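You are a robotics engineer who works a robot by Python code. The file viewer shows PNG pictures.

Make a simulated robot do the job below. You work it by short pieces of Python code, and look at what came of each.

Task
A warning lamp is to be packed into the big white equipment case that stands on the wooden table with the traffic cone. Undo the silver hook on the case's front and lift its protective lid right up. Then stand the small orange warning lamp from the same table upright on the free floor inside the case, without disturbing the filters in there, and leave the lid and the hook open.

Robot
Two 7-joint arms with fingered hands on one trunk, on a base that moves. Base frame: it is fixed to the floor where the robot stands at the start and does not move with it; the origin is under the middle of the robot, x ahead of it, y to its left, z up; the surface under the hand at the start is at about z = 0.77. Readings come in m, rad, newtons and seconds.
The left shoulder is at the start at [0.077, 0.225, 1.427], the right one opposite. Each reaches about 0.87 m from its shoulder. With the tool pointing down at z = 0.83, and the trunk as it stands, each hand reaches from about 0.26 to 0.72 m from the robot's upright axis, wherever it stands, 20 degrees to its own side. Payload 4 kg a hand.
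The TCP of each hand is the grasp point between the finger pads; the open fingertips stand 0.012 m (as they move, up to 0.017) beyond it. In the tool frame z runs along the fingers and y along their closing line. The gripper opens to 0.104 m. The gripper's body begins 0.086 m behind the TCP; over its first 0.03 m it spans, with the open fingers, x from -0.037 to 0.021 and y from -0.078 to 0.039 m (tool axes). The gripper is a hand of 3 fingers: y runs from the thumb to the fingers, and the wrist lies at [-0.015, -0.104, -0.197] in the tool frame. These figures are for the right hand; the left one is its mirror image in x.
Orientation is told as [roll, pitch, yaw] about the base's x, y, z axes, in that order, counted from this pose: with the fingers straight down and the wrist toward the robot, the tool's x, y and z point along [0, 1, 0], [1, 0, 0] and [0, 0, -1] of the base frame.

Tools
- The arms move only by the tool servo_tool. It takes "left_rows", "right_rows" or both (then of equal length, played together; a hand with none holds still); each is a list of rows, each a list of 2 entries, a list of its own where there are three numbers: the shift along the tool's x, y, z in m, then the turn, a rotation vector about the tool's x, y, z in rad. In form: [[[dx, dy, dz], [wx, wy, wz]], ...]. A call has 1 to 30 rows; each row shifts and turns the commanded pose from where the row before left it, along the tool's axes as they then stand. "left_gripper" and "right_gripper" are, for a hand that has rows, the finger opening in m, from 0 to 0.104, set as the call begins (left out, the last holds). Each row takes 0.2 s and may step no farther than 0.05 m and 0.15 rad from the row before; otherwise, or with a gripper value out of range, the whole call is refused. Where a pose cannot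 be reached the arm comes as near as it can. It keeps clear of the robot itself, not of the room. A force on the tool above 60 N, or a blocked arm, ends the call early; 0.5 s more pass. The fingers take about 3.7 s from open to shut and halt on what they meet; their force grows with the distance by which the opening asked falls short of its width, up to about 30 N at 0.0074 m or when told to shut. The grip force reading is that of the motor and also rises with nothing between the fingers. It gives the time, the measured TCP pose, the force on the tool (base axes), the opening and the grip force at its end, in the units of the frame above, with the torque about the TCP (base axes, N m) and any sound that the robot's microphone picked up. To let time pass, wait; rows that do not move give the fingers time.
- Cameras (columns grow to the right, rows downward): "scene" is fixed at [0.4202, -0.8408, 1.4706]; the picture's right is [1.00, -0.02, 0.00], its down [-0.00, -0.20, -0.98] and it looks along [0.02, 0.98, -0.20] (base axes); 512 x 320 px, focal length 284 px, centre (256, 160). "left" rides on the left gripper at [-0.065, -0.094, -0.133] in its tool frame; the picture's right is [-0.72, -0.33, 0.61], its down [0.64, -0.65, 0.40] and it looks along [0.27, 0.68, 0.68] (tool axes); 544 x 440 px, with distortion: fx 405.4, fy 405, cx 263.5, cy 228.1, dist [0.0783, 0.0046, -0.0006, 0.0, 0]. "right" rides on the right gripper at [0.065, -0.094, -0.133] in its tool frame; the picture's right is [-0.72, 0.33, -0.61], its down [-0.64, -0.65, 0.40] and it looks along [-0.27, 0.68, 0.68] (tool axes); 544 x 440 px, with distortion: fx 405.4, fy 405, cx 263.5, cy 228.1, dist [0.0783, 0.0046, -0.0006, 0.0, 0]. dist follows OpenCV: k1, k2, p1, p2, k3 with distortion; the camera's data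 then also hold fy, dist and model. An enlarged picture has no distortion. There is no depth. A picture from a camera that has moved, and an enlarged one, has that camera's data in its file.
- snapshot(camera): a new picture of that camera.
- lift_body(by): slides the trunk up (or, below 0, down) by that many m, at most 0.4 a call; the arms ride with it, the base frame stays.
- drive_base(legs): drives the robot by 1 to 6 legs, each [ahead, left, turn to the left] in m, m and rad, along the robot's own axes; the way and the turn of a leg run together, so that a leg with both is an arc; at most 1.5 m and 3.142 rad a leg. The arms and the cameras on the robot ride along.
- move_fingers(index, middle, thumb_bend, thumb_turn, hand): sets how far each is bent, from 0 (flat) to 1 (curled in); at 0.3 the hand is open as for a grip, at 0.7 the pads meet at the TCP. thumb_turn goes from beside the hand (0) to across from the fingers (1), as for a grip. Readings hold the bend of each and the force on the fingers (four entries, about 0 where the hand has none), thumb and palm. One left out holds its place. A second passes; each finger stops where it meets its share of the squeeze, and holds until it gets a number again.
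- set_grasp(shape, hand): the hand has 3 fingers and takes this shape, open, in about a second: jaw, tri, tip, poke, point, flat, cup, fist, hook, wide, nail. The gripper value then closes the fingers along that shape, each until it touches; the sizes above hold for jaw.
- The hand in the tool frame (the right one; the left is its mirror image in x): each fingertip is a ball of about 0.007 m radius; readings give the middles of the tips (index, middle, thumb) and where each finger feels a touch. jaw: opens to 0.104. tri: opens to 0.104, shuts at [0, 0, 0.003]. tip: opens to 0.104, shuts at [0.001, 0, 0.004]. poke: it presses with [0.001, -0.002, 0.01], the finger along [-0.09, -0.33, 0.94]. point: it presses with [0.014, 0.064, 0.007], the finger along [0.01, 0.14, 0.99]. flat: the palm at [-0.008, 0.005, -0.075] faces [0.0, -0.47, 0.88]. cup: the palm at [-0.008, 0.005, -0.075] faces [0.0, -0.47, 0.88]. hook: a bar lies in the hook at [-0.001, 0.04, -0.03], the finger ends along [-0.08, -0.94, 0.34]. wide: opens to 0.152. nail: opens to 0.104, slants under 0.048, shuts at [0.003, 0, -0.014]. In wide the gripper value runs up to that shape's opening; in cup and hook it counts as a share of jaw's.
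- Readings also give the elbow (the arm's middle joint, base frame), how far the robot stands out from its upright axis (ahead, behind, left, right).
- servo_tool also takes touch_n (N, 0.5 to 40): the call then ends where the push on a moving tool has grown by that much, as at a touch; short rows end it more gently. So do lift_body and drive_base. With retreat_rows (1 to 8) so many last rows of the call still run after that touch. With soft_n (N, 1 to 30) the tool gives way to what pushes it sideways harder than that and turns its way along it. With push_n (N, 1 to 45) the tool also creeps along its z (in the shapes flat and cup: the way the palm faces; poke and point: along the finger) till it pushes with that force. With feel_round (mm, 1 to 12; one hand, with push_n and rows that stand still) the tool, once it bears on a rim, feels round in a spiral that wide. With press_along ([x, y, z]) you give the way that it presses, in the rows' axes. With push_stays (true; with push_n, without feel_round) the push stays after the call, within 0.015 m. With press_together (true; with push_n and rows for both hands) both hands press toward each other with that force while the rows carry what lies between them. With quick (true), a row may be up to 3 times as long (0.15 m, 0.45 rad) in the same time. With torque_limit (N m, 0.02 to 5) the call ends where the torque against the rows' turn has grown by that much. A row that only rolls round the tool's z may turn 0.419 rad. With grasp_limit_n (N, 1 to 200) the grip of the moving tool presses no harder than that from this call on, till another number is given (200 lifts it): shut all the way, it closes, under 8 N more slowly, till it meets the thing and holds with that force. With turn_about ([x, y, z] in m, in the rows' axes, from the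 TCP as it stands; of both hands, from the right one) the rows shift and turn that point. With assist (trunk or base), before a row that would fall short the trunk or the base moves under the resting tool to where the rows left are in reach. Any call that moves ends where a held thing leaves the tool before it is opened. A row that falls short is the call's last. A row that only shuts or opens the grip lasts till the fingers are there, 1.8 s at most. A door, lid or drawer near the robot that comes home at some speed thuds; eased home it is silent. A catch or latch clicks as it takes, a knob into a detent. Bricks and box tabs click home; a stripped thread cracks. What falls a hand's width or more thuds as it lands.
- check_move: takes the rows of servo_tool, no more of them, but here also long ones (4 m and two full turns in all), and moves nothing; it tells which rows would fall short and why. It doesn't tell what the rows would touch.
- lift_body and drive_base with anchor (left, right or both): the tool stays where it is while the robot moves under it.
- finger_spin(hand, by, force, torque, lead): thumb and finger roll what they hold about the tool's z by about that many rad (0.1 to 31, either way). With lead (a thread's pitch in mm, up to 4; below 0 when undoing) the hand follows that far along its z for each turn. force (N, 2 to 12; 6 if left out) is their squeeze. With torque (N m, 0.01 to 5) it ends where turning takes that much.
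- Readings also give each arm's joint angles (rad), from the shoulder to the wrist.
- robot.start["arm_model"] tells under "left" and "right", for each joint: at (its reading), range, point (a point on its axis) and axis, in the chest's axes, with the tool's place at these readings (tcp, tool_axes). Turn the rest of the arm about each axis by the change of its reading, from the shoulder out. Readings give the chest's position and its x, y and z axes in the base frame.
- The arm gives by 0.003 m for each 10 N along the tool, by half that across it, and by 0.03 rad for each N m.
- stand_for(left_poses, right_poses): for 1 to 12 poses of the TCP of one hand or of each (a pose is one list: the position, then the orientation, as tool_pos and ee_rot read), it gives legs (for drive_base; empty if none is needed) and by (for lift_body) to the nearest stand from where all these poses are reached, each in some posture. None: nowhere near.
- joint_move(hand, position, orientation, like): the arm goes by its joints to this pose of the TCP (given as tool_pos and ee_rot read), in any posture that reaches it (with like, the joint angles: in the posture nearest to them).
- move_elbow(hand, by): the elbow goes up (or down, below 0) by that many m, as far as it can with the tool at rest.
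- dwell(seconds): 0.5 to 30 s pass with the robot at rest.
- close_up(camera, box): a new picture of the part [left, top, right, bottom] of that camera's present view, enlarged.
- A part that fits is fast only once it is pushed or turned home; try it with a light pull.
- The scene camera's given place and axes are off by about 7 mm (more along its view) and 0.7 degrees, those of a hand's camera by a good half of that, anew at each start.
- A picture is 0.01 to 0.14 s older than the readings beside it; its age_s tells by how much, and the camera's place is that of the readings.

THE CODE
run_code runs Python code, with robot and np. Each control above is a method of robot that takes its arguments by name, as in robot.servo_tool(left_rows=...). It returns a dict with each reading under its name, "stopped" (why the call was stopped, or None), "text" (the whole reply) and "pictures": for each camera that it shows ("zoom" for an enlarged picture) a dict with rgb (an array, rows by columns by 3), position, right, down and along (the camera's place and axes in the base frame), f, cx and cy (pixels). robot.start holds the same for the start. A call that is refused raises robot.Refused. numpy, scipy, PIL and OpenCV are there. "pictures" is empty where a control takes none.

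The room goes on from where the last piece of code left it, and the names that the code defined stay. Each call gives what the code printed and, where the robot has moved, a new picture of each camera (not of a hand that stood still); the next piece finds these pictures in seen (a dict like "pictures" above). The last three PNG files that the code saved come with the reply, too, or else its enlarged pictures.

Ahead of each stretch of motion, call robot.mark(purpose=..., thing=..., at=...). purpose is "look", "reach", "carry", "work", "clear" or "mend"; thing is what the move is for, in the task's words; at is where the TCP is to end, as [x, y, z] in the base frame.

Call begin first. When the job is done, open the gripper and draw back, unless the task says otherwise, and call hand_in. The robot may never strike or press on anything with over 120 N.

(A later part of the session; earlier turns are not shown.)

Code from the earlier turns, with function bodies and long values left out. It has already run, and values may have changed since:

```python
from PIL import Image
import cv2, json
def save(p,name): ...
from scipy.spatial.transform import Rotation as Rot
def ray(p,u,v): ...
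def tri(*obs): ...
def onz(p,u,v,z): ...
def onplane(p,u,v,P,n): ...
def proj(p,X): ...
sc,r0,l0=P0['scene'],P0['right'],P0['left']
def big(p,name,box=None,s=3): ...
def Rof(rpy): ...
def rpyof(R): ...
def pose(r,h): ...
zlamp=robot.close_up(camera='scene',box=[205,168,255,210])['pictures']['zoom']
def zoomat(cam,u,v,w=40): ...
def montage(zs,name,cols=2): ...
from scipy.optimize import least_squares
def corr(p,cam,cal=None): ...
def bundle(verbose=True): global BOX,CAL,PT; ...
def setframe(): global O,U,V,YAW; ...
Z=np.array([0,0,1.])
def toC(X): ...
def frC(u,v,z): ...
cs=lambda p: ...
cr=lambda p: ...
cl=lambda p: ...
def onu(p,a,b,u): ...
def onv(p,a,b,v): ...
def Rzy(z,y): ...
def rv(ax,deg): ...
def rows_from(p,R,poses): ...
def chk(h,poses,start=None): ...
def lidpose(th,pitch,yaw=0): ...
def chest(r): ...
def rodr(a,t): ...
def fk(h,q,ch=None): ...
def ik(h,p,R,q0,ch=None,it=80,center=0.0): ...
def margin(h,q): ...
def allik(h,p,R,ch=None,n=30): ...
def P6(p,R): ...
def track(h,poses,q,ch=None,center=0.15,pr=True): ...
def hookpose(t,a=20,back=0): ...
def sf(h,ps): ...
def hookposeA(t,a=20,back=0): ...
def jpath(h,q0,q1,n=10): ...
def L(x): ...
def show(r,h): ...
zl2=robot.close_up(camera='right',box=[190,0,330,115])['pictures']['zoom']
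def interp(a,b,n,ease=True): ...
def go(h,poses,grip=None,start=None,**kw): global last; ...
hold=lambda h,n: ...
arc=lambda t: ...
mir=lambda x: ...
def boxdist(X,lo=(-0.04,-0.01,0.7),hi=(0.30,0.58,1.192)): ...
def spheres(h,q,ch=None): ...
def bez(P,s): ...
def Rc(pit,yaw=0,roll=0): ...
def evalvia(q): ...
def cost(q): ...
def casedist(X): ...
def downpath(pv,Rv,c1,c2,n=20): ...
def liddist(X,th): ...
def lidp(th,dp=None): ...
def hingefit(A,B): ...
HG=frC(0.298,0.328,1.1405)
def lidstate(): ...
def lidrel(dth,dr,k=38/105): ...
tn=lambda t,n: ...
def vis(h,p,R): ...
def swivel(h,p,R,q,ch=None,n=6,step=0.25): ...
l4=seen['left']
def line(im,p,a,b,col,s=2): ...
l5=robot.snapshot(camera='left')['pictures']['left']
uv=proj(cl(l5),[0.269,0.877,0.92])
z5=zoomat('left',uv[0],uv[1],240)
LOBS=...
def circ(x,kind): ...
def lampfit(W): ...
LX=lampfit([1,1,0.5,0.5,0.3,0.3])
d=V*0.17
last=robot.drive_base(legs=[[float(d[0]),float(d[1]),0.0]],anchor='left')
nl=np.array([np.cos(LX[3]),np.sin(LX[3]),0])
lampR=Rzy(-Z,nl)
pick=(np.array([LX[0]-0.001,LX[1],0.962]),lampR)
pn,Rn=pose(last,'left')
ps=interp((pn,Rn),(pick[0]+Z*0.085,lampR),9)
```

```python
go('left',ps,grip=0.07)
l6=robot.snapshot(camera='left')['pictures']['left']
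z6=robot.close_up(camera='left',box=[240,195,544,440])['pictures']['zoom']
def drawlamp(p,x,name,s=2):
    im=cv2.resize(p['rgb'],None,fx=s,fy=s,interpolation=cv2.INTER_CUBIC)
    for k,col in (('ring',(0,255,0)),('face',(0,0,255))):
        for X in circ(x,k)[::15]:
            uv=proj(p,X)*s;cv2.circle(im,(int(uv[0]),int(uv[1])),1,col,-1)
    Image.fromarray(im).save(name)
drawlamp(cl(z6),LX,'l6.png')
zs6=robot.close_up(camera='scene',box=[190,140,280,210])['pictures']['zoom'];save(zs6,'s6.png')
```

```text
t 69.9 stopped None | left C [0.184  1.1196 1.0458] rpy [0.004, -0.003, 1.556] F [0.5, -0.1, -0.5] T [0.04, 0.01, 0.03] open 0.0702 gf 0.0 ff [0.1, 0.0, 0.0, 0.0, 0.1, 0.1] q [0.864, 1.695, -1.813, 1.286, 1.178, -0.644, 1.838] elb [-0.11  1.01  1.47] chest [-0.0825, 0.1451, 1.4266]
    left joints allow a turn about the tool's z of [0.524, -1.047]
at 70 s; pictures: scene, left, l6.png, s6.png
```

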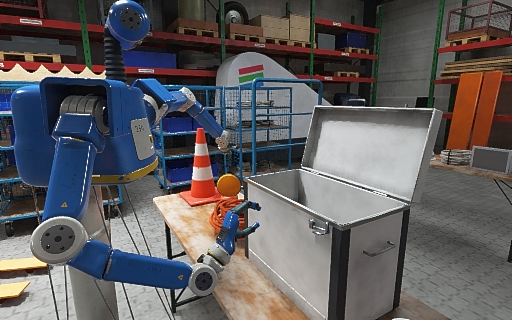

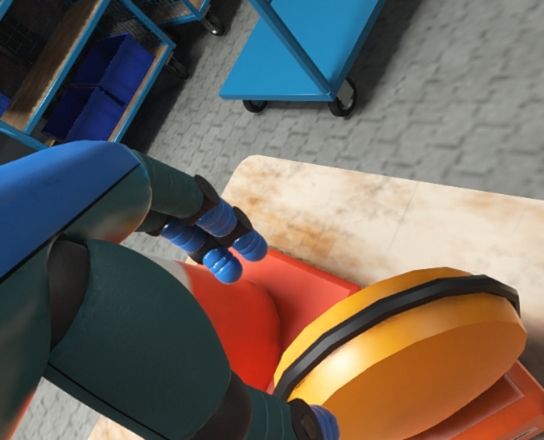

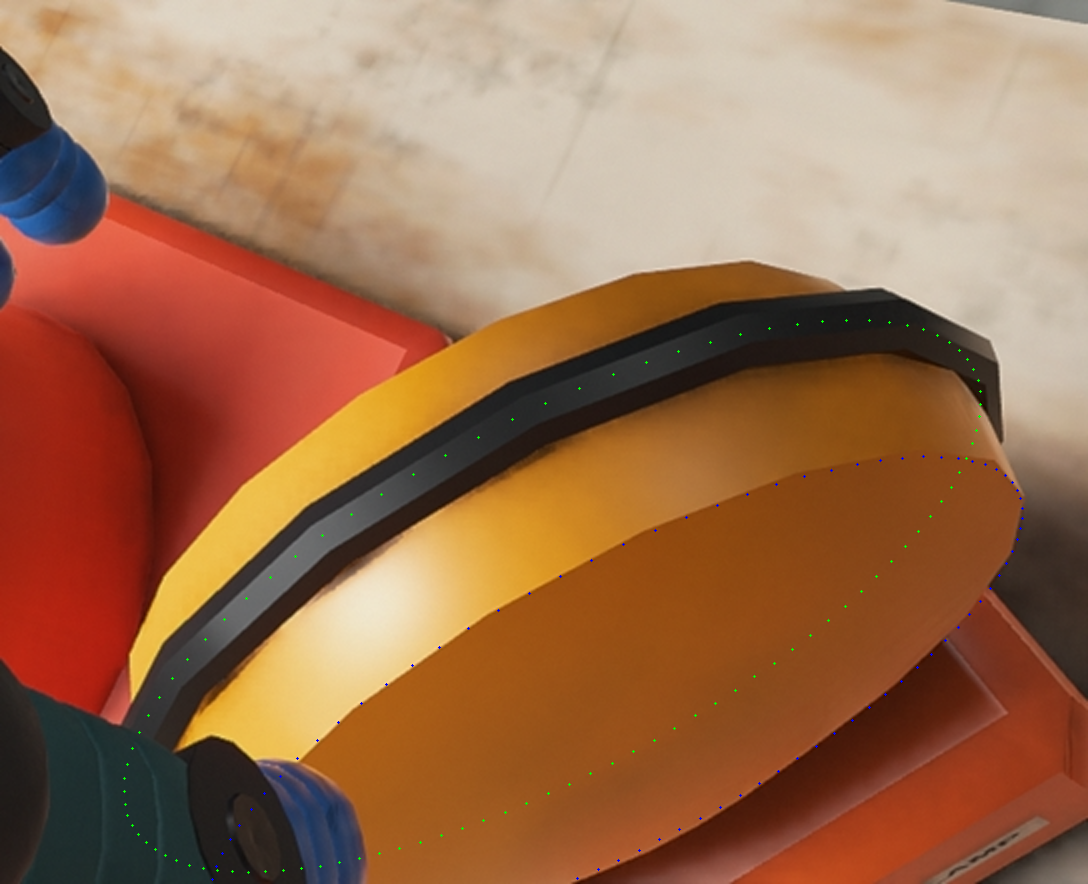

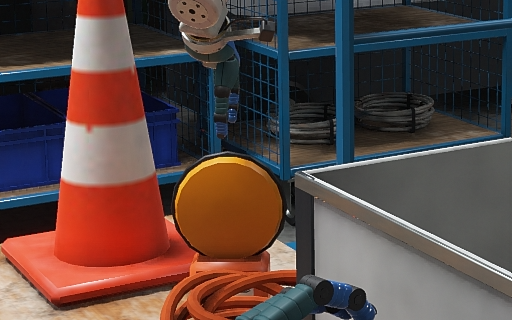

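```python
pick=(np.array([LX[0],LX[1],0.963]),lampR)
go('left',interp(pose(last,'left'),pick,7),grip=0.056)
go('left',hold('left',3),grip=0.0,grasp_limit_n=200)
print(last['left_fingertips'])
zs6=robot.close_up(camera='scene',box=[190,140,280,210])['pictures']['zoom']
```

```text
t 71.6 stopped None | left C [0.1852 1.12   0.9627] rpy [-0.002, 0.005, 1.555] F [-0.9, 0.5, -0.8] T [-0.05, -0.01, -0.04] open 0.055 gf 0.0 ff [0.0, 0.1, 0.0, 0.1, 0.0, 0.0] q [0.752, 1.47, -1.871, 1.058, 1.197, -0.508, 1.927] elb [-0.09  0.98  1.4 ] chest [-0.0824, 0.1452, 1.427]
    left joints allow a turn about the tool's z of [1.396, -0.873]
t 73.2 stopped None | left C [0.186  1.119  0.9634] rpy [-0.002, 0.005, 1.555] F [0.7, 2.6, 2.2] T [-0.08, 0.01, -0.01] open 0.0375 gf 29.6 ff [18.5, 9.2, 0.0, 0.1, 26.5, 0.0] q [0.752, 1.47, -1.871, 1.058, 1.199, -0.506, 1.925] elb [-0.09  0.98  1.4 ] chest [-0.0825, 0.1453, 1.427]
    left_mean force [0.02, 1.07, 0.54]
    left_touch [[-0.0051, 0.0234, 0.0042], [0.0105, 0.0235, 0.0042], [-0.0003, -0.0213, 0.0032]]
    right_mean force [0.02, 0.17, 0.1]
    left joints allow a turn about the tool's z of [1.396, -0.873]
[[-0.005, 0.028, 0.0046], [0.0107, 0.0293, 0.0042], [0.0007, -0.026, 0.0031]]
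at 73 s; pictures: scene, left, 222_zoom.png
```

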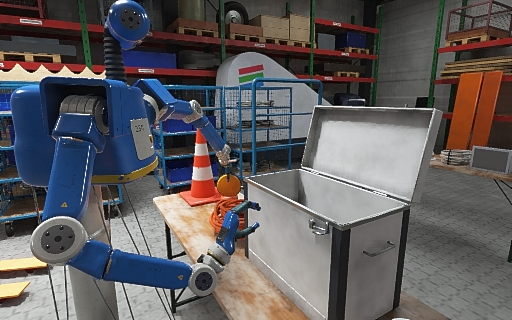

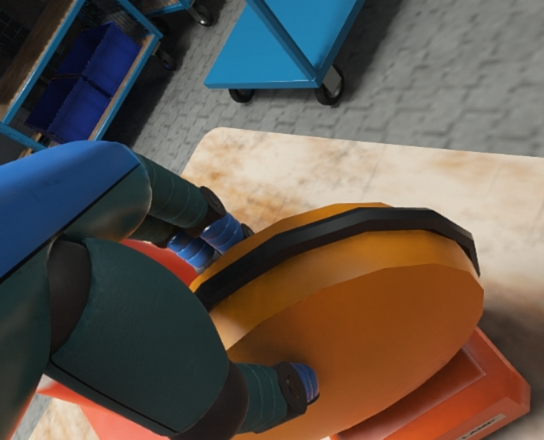

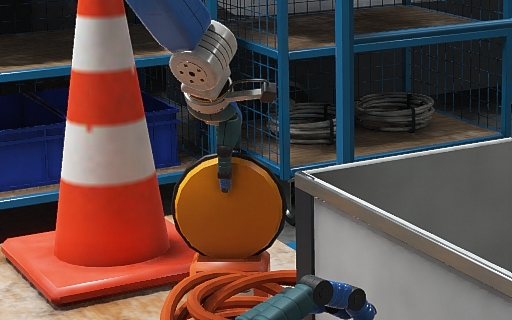

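```python
pk,Rk=pose(last,'left');lk=seen['left']
yaw0=np.degrees(np.arctan2(Rk[:,1]@V,Rk[:,1]@U));print(yaw0)
endC=(0.15,0.47,1.41)
Pb=[pk,pk+Z*0.22,frC(0.15,1.09,1.47),frC(0.15,0.75,1.42),frC(*endC)]
ss=np.linspace(0,1,400);Cv=np.array([bez(Pb,s) for s in ss]);al=np.r_[0,np.cumsum(np.linalg.norm(np.diff(Cv,axis=0),axis=1))];print(al[-1])
n=30;w=np.minimum(1,np.minimum(np.arange(1,n+1)/7,np.arange(n,0,-1)/5));sa=np.cumsum(w)/w.sum()
wy=np.clip(np.minimum((np.arange(1,n+1)-6)/4,np.arange(n,0,-1)/4),0,1);sy=np.cumsum(wy)/wy.sum()
carry=[(bez(Pb,np.interp(s*al[-1],al,ss)),Rc(90,yaw0+(-90-yaw0)*y)) for s,y in zip(sa,sy)]
rw=rows_from(pk,Rk,carry);print(max(np.linalg.norm(r[0]) for r in rw),max(np.linalg.norm(r[1]) for r in rw))
print(chk('left',carry)['text']);print(chk('left',carry[1::2]+[(frC(0.15,0.47,0.97),Rc(90,-90))])['text'])
print(np.array([toC(c[0]) for c in carry]).round(3)[::2])
qs=track('left',carry,last['left_joint angles'],center=0.03,pr=False)
qs2=track('left',interp(carry[-1],(frC(0.15,0.47,0.97),Rc(90,-90)),6),qs[-1],center=0.03)
```

```text
59.525789596961964
0.9496162336586513
0.0379847573513759 0.12427225452910852
every row is in reach
left fingertips at the last pose, as now bent (base frame): [[0.561, 0.318, 1.404], [0.575, 0.325, 1.404], [0.538, 0.367, 1.405]]
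every row is in reach
left fingertips at the last pose, as now bent (base frame): [[0.561, 0.319, 0.964], [0.575, 0.326, 0.964], [0.539, 0.368, 0.965]]
[[0.186 1.119 0.969]
 [0.186 1.119 0.996]
 [0.184 1.117 1.045]
 [0.181 1.109 1.115]
 [0.176 1.092 1.189]
 [0.171 1.062 1.258]
 [0.165 1.016 1.318]
 [0.16  0.955 1.363]
 [0.156 0.885 1.392]
 [0.153 0.811 1.408]
 [0.152 0.736 1.415]
 [0.151 0.66  1.417]
 [0.15  0.584 1.415]
 [0.15  0.516 1.412]
 [0.15  0.478 1.41 ]]
   [ 1.33  1.11 -0.92  1.4   1.88 -1.27 -0.49] m 0.74 e 0.0 elb [-0.01  0.83  1.47] wr [0.17 0.57 1.55]
   [ 1.19  1.1  -0.95  1.45  1.83 -1.14 -0.53] m 0.87 e 0.0 elb [-0.01  0.84  1.43] wr [0.17 0.57 1.48]
   [ 1.05  1.05 -0.98  1.44  1.76 -1.01 -0.59] m 1.0 e 0.0 elb [-0.01  0.84  1.39] wr [0.17 0.57 1.39]
   [ 0.94  0.95 -1.01  1.35  1.72 -0.9  -0.69] m 1.11 e 0.0 elb [-0.02  0.83  1.35] wr [0.17 0.57 1.3 ]
   [ 0.85  0.84 -1.01  1.2   1.71 -0.83 -0.83] m 1.16 e 0.0 elb [-0.03  0.81  1.31] wr [0.17 0.57 1.22]
   [ 0.8   0.73 -1.    1.04  1.72 -0.79 -0.96] m 1.0 e 0.0 elb [-0.04  0.79  1.28] wr [0.17 0.57 1.17]
at 73 s; pictures: scene
```

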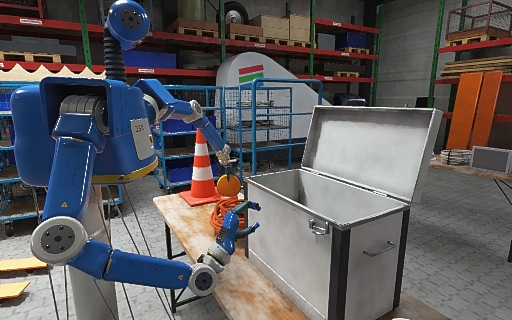

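```python
place=frC(0.15,0.27,0.975)
robot.mark(purpose='carry',thing='small orange warning lamp',at=L(place))
go('left',carry[:5])
okc=last['stopped'] is None and last['left_opening']>0.03 and -11<last['left_contact_force'][2]<-0.5
if okc:
    go('left',carry[5:],start=carry[4])
zs7=robot.close_up(camera='scene',box=[190,50,440,230])['pictures']['zoom']
```

```text
t 74.7 stopped None | left C [0.1842 1.1165 1.0436] rpy [-0.002, -0.002, 1.553] F [-0.4, 0.4, -8.1] T [-0.05, 0.0, 0.01] open 0.0357 gf 29.9 ff [17.1, 8.2, 0.0, 0.0, 26.1, 0.0] q [0.866, 1.7, -1.813, 1.306, 1.157, -0.648, 1.861] elb [-0.12  1.01  1.47] chest [-0.0822, 0.1467, 1.4255]
    left_touch [[-0.0055, 0.0232, 0.0035], [0.0114, 0.0241, 0.0039], [0.0003, -0.0221, 0.0025]]
    left joints allow a turn about the tool's z of [0.524, -1.047]
t 80.9 stopped None | left C [0.1478 0.4708 1.407 ] rpy [0.002, 0.005, -1.059] F [-0.5, 0.5, -8.1] T [0.02, -0.01, 0.02] open 0.0352 gf 29.8 ff [17.9, 8.0, 0.0, 0.0, 26.3, 0.0] q [1.564, 1.183, -1.159, 1.375, 2.061, -1.251, -0.515] elb [-0.02  0.83  1.52] chest [-0.0794, 0.1442, 1.4259]
    left_touch [[-0.005, 0.0228, 0.0044], [0.0103, 0.0243, 0.0049], [-0.0006, -0.0217, 0.002]]
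    left joints allow a turn about the tool's z of [1.047, -3.316]
at 81 s; pictures: scene, left, 229_zoom.png
```

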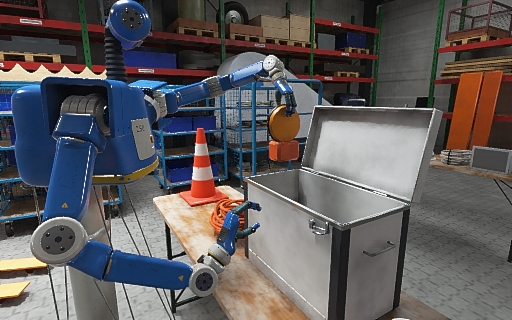

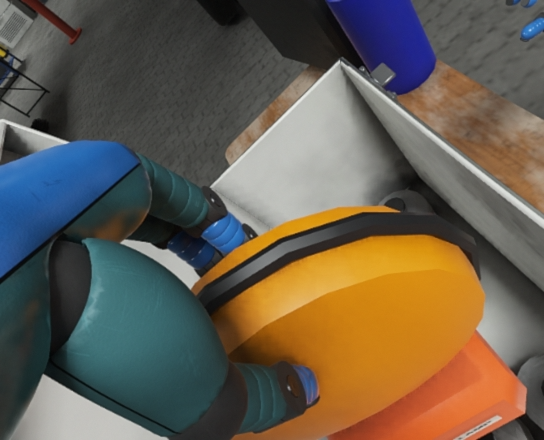

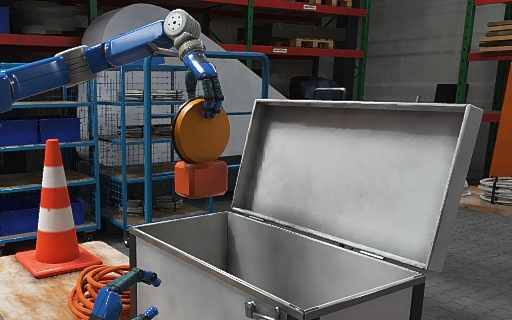

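```python
l7=seen['left']
bc=[toC(onz(cl(l7),*p,0.77)) for p in ((410,92),(436,62))];print(bc,[toC(onz(cl(l7),*p,1.141)) for p in ((342,60),)])
if max(b[1] for b in bc)<-0.2:
    hd=last['robot x, y, heading'][2];dv=0.27-toC(last['left_tool_pos'])[1];d=rv(Z,-np.degrees(hd))@(V*dv)
    last=robot.drive_base(legs=[[float(d[0]),float(d[1]),0.0]]);show(last,'left');print(last['robot x, y, heading'],toC(last['right_tool_pos']))
zs8=robot.close_up(camera='scene',box=[230,50,440,230])['pictures']['zoom']
```

```text
[array([-0.124 , -0.2228,  0.77  ]), array([-0.2092, -0.2394,  0.77  ])] [array([-0.0061,  0.003 ,  1.141 ])]
t 83.2 stopped None | left C [0.143  0.2648 1.4076] rpy [0.002, 0.007, -1.062] F [0.0, 0.1, -8.1] T [-0.02, -0.01, -0.01] open 0.0352 gf 29.7 ff [18.0, 8.4, 0.0, 0.0, 26.6, 0.1] q [1.566, 1.183, -1.159, 1.375, 2.061, -1.253, -0.515] elb [-0.02  0.63  1.53] chest [0.0195, -0.0369, 1.4256]
    left_touch [[-0.0058, 0.0235, 0.004], [0.0109, 0.0242, 0.0052], [0.0003, -0.0228, 0.0029]]
[0.0131, -0.0346, 0.003] [-0.1661 -0.0328  1.1304]
at 83 s; pictures: scene, right, left, 232_zoom.png
```

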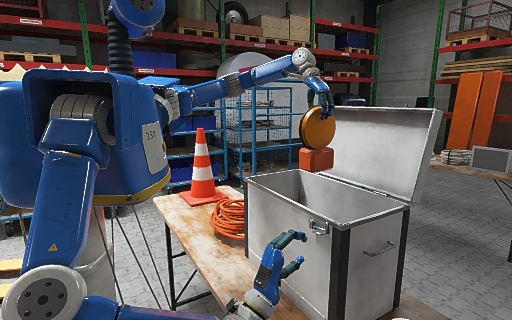

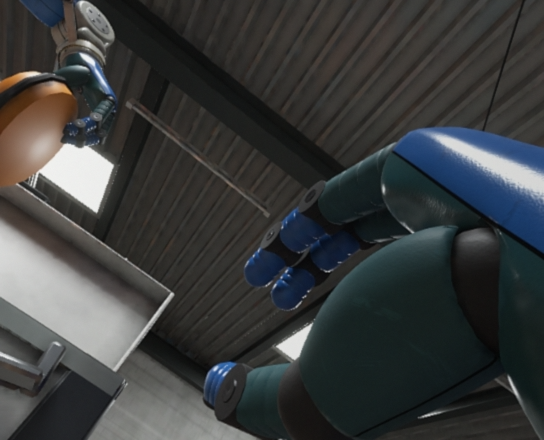

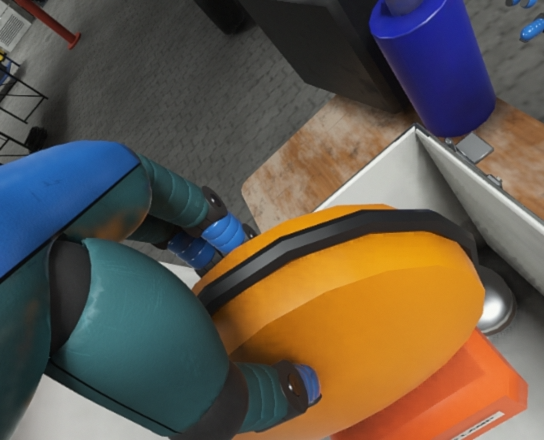

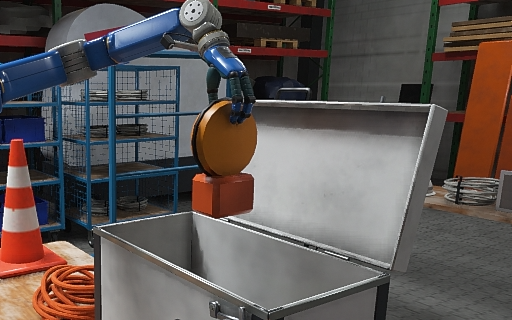

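```python
def walldist(X):
    return min(boxdist(X,(-0.008,-0.008,0.7),(0.002,0.546,1.142)),boxdist(X,(0.285,-0.008,0.7),(0.296,0.546,1.142)),boxdist(X,(-0.008,0.535,0.7),(0.296,0.546,1.142)),boxdist(HG+rv(V,-103.1)@(X-HG),(-0.008,-0.008,1.142),(0.296,0.546,1.192)))
def armclear(q):
    x,R,pts,_=fk('left',q)
    return round(min(walldist(pts[3]*(1-s)+pts[5]*s)-(0.065-0.025*s) for s in np.linspace(0,1,12)),3),round(min(walldist(a)-r for a,r in spheres('left',q)[:5]),3)
pn,Rn=pose(last,'left');Rp=Rc(90,-90)
ps=interp((pn,Rn),(frC(0.149,0.27,0.995),Rp),17)
c=chk('left',ps+[(frC(0.149,0.27,0.96),Rp)]);print(c['text'])
cls=[]
for cen in (0,0.03,0.1):
    qs=track('left',ps+[(frC(0.149,0.27,0.968),Rp)],last['left_joint angles'],center=cen,pr=False);cls.append(armclear(qs[-1]));print(cls[-1],toC(fk('left',qs[-1])[2][3]))
if c['text'].startswith('every') and np.min(cls)>0.03:
    go('left',ps);print(armclear(last['left_joint angles']))
    zs8=robot.close_up(camera='scene',box=[200,100,440,250])['pictures']['zoom']
```

```text
every row is in reach
left fingertips at the last pose, as now bent (base frame): [[0.659, 0.146, 0.956], [0.674, 0.154, 0.956], [0.637, 0.195, 0.957]]
(np.float64(0.057), np.float64(0.047)) [-0.027   0.5893  1.3088]
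(np.float64(0.041), np.float64(0.047)) [-0.0427  0.5931  1.278 ]
(np.float64(0.025), np.float64(0.047)) [-0.0583  0.5896  1.2521]
at 83 s; pictures: scene
```

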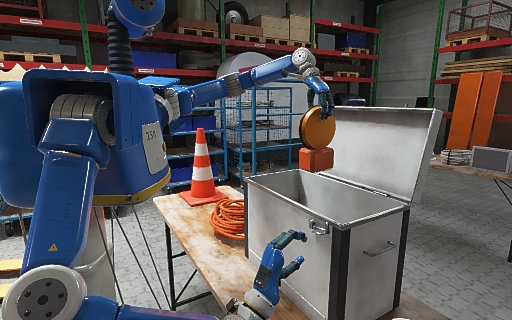

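```python
go('left',ps);print(armclear(last['left_joint angles']))
zs8=robot.close_up(camera='scene',box=[200,100,440,250])['pictures']['zoom']
```

```text
t 87.7 stopped None | left C [0.1496 0.2756 0.9952] rpy [0.001, -0.003, -1.051] F [0.4, 0.4, -8.5] T [0.04, 0.0, 0.03] open 0.0351 gf 30.2 ff [17.4, 8.8, 0.0, 0.0, 26.8, 0.0] q [0.934, 0.878, -1.251, 1.169, 1.927, -0.679, -0.925] elb [-0.02  0.61  1.32] chest [0.0168, -0.033, 1.4261]
    left_touch [[-0.0061, 0.0233, 0.0038], [0.0111, 0.0246, 0.0044], [-0.0001, -0.0218, 0.0025]]
    left joints allow a turn about the tool's z of [0.698, -0.175]
(np.float64(0.071), np.float64(0.045))
at 88 s; pictures: scene, left, 237_zoom.png
```

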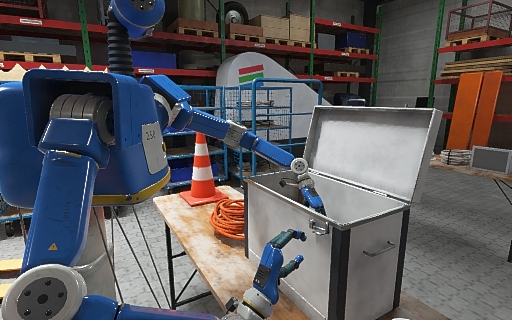

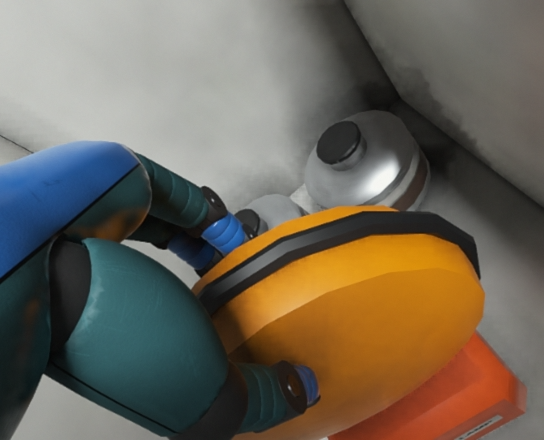

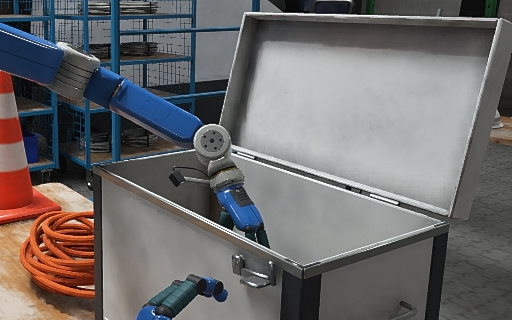

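```python
pn,Rn=pose(last,'left')
go('left',[(pn-Z*0.0025*k,Rn) for k in range(1,17)],touch_n=7);print(armclear(last['left_joint angles']))
```

```text
t 90.8 stopped stopped in row 13 (left hand): the force on the tool changed by as much as was asked; the commanded pose now lies on the row's line, as far along as the tool got | left C [0.1501 0.2708 0.9706] rpy [0.001, -0.002, -1.051] F [-0.7, -0.4, -5.0] T [0.04, 0.03, -0.02] open 0.0351 gf 30.3 ff [18.6, 9.4, 0.0, 0.0, 28.0, 0.1] q [0.916, 0.815, -1.253, 1.079, 1.953, -0.672, -0.991] elb [-0.03  0.6   1.31] chest [0.0164, -0.0341, 1.4252]
    left_touch [[-0.0061, 0.0229, 0.0038], [0.0109, 0.0242, 0.004], [-0.0002, -0.0224, 0.0031]]
    left joints allow a turn about the tool's z of [0.524, -0.175]
    stopped in row 13 (left hand) the force on the tool changed by as much as was asked; the commanded pose now lies on the row's line, as far along as the tool got
(np.float64(0.058), np.float64(0.045))
at 91 s; pictures: scene, left
```

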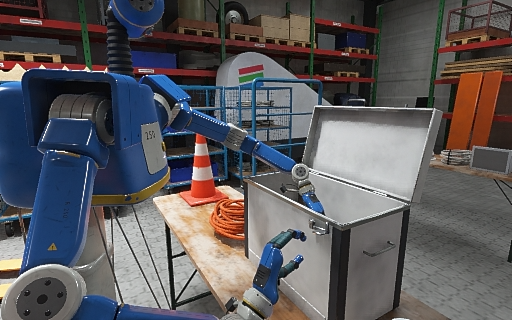

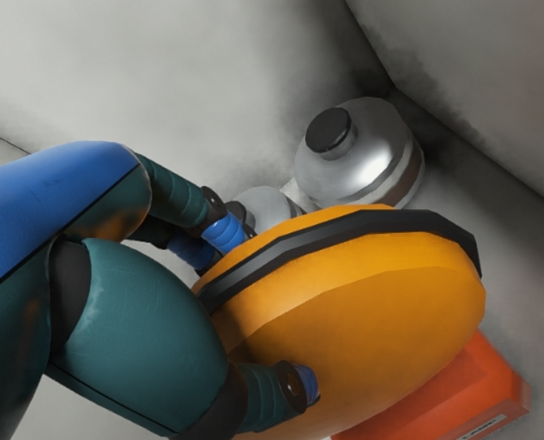

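```python
pn,Rn=pose(last,'left')
best=max([(vis('left',frC(u,v,1.38),Rc(pt,yw)),u,v,pt,yw) for u in (0.06,0.1) for v in (0.55,0.62) for pt in (90,100) for yw in (-90,-75)]);print(best)
endp=frC(best[1],best[2],1.38);endR=Rc(best[3],best[4])
Pb=[pn,pn+Z*0.25,pn+Z*0.43,endp];n=22;s=np.arange(1,n+1)/n;s=0.15*s+0.85*(3*s*s-2*s**3)
w=Rot.from_matrix(Rn.T@endR).as_rotvec()
ps=[(pn-Z*0.001,Rn)]*6+[(bez(Pb,t),Rn@Rot.from_rotvec(w*np.clip((t-0.4)/0.6,0,1)).as_matrix()) for t in s]
print(np.array([toC(p[0]) for p in ps]).round(3)[5::2],max(np.linalg.norm(r[0]) for r in rows_from(pn,Rn,ps)))
c=chk('left',ps);print(c['text'])
if c['text'].startswith('every'):
    robot.mark(purpose='clear',thing='small orange warning lamp',at=L(endp))
    go('left',ps,grip=0.09)
    ze=robot.close_up(camera='left',box=[220,180,544,440])['pictures']['zoom']
    zs9=robot.close_up(camera='scene',box=[170,90,460,300])['pictures']['zoom']
```

```text
(np.float64(0.8571428571428571), 0.1, 0.55, 100, -75)
[[0.15  0.271 0.97 ]
 [0.15  0.271 0.995]
 [0.15  0.271 1.044]
 [0.15  0.273 1.109]
 [0.149 0.279 1.179]
 [0.146 0.294 1.247]
 [0.141 0.321 1.304]
 [0.134 0.363 1.345]
 [0.124 0.416 1.37 ]
 [0.114 0.473 1.38 ]
 [0.105 0.523 1.381]
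 [0.1   0.55  1.38 ]] 0.03561118918834185
every row is in reach
left fingertips at the last pose, as now bent (base frame): [[0.484, 0.369, 1.371], [0.496, 0.38, 1.371], [0.451, 0.41, 1.382]]
t 97.5 stopped None | left C [0.1016 0.551  1.3787] rpy [-0.004, 0.175, -0.798] F [0.7, -0.3, 0.0] T [0.0, 0.02, -0.02] open 0.0916 gf 0.1 ff [0.0, 0.1, 0.0, 0.0, 0.1, 0.0] q [1.299, 1.913, -1.115, 1.775, 2.183, -1.299, -0.609] elb [-0.15  0.81  1.54] chest [0.0143, -0.0326, 1.4263]
    left joints allow a turn about the tool's z of [1.222, -3.491]
at 98 s; pictures: scene, left, 243_zoom.png, 244_zoom.png
```

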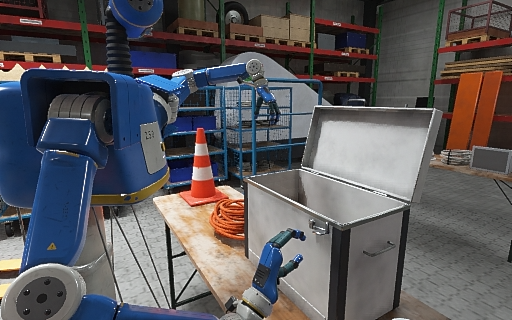

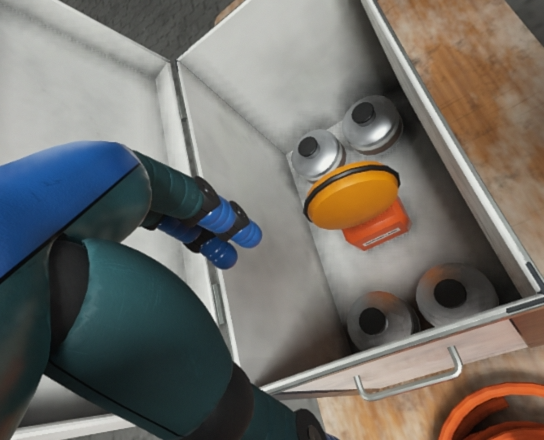

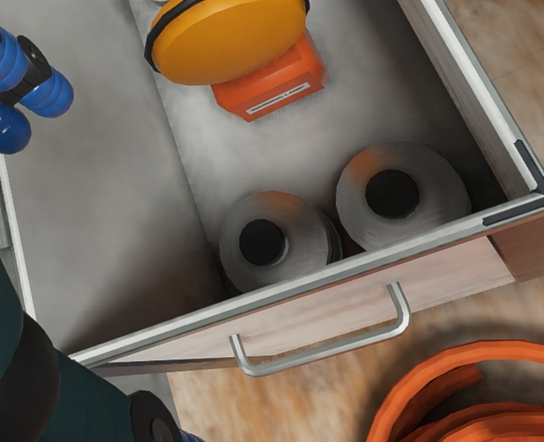

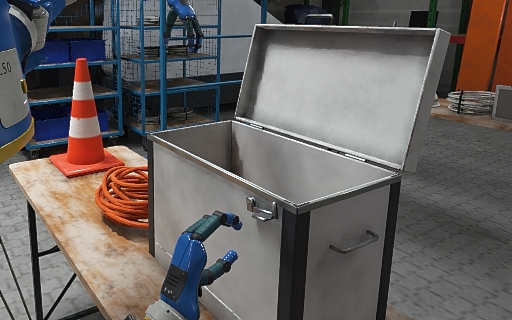

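```python
le=seen['left']
for a,b in (((296,297),(372,321)),((310,367),(450,293)),((503,257),(308,146)),((531,328),(363,113))):
    X,e=tri((cl(l4),*a),(cl(le),*b));print('filter',toC(X).round(3),e)
print('lid',np.degrees(np.arctan2(*(lambda c:(c[2]-1.142,0.3-c[0]))(onv(cs(zs9),438,31,-0.005)))))
print('case corner',onv(cs(zs9),298,207,-0.006))
x=LX.copy();x[:3]=frC(0.150,0.271,0.930);x[3]=YAW-np.pi/2
zz=robot.close_up(camera='left',box=[270,90,470,270])['pictures']['zoom'];drawlamp(cl(zz),x,'end.png')
```

```text
filter [0.204 0.457 0.884] [0.0009, 0.0009]
filter [0.082 0.459 0.886] [0.0012, 0.0012]
filter [0.202 0.093 0.884] [0.0019, 0.0019]
filter [0.082 0.09  0.879] [0.0011, 0.0011]
lid 103.24444546342966
case corner [-0.003 -0.006  1.139]
at 98 s; pictures: end.png
```

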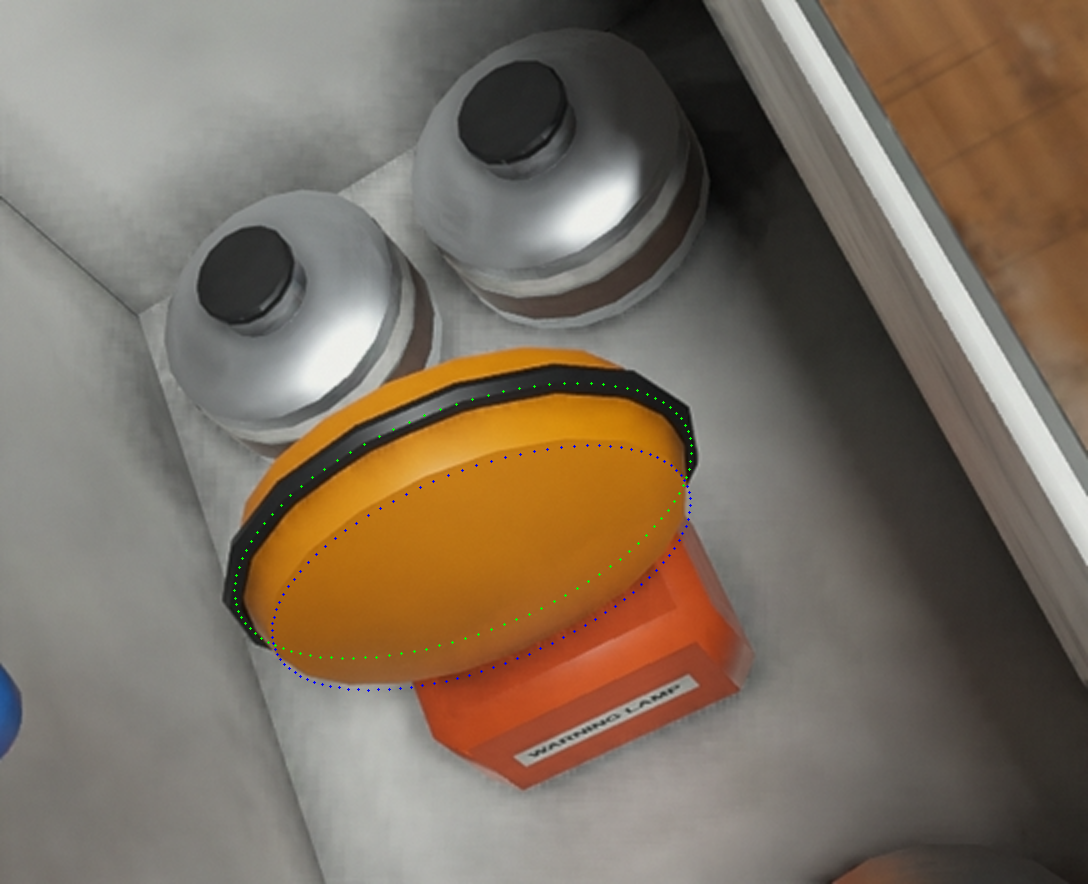

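Request:
hand_in()

```text
Handed in.
```

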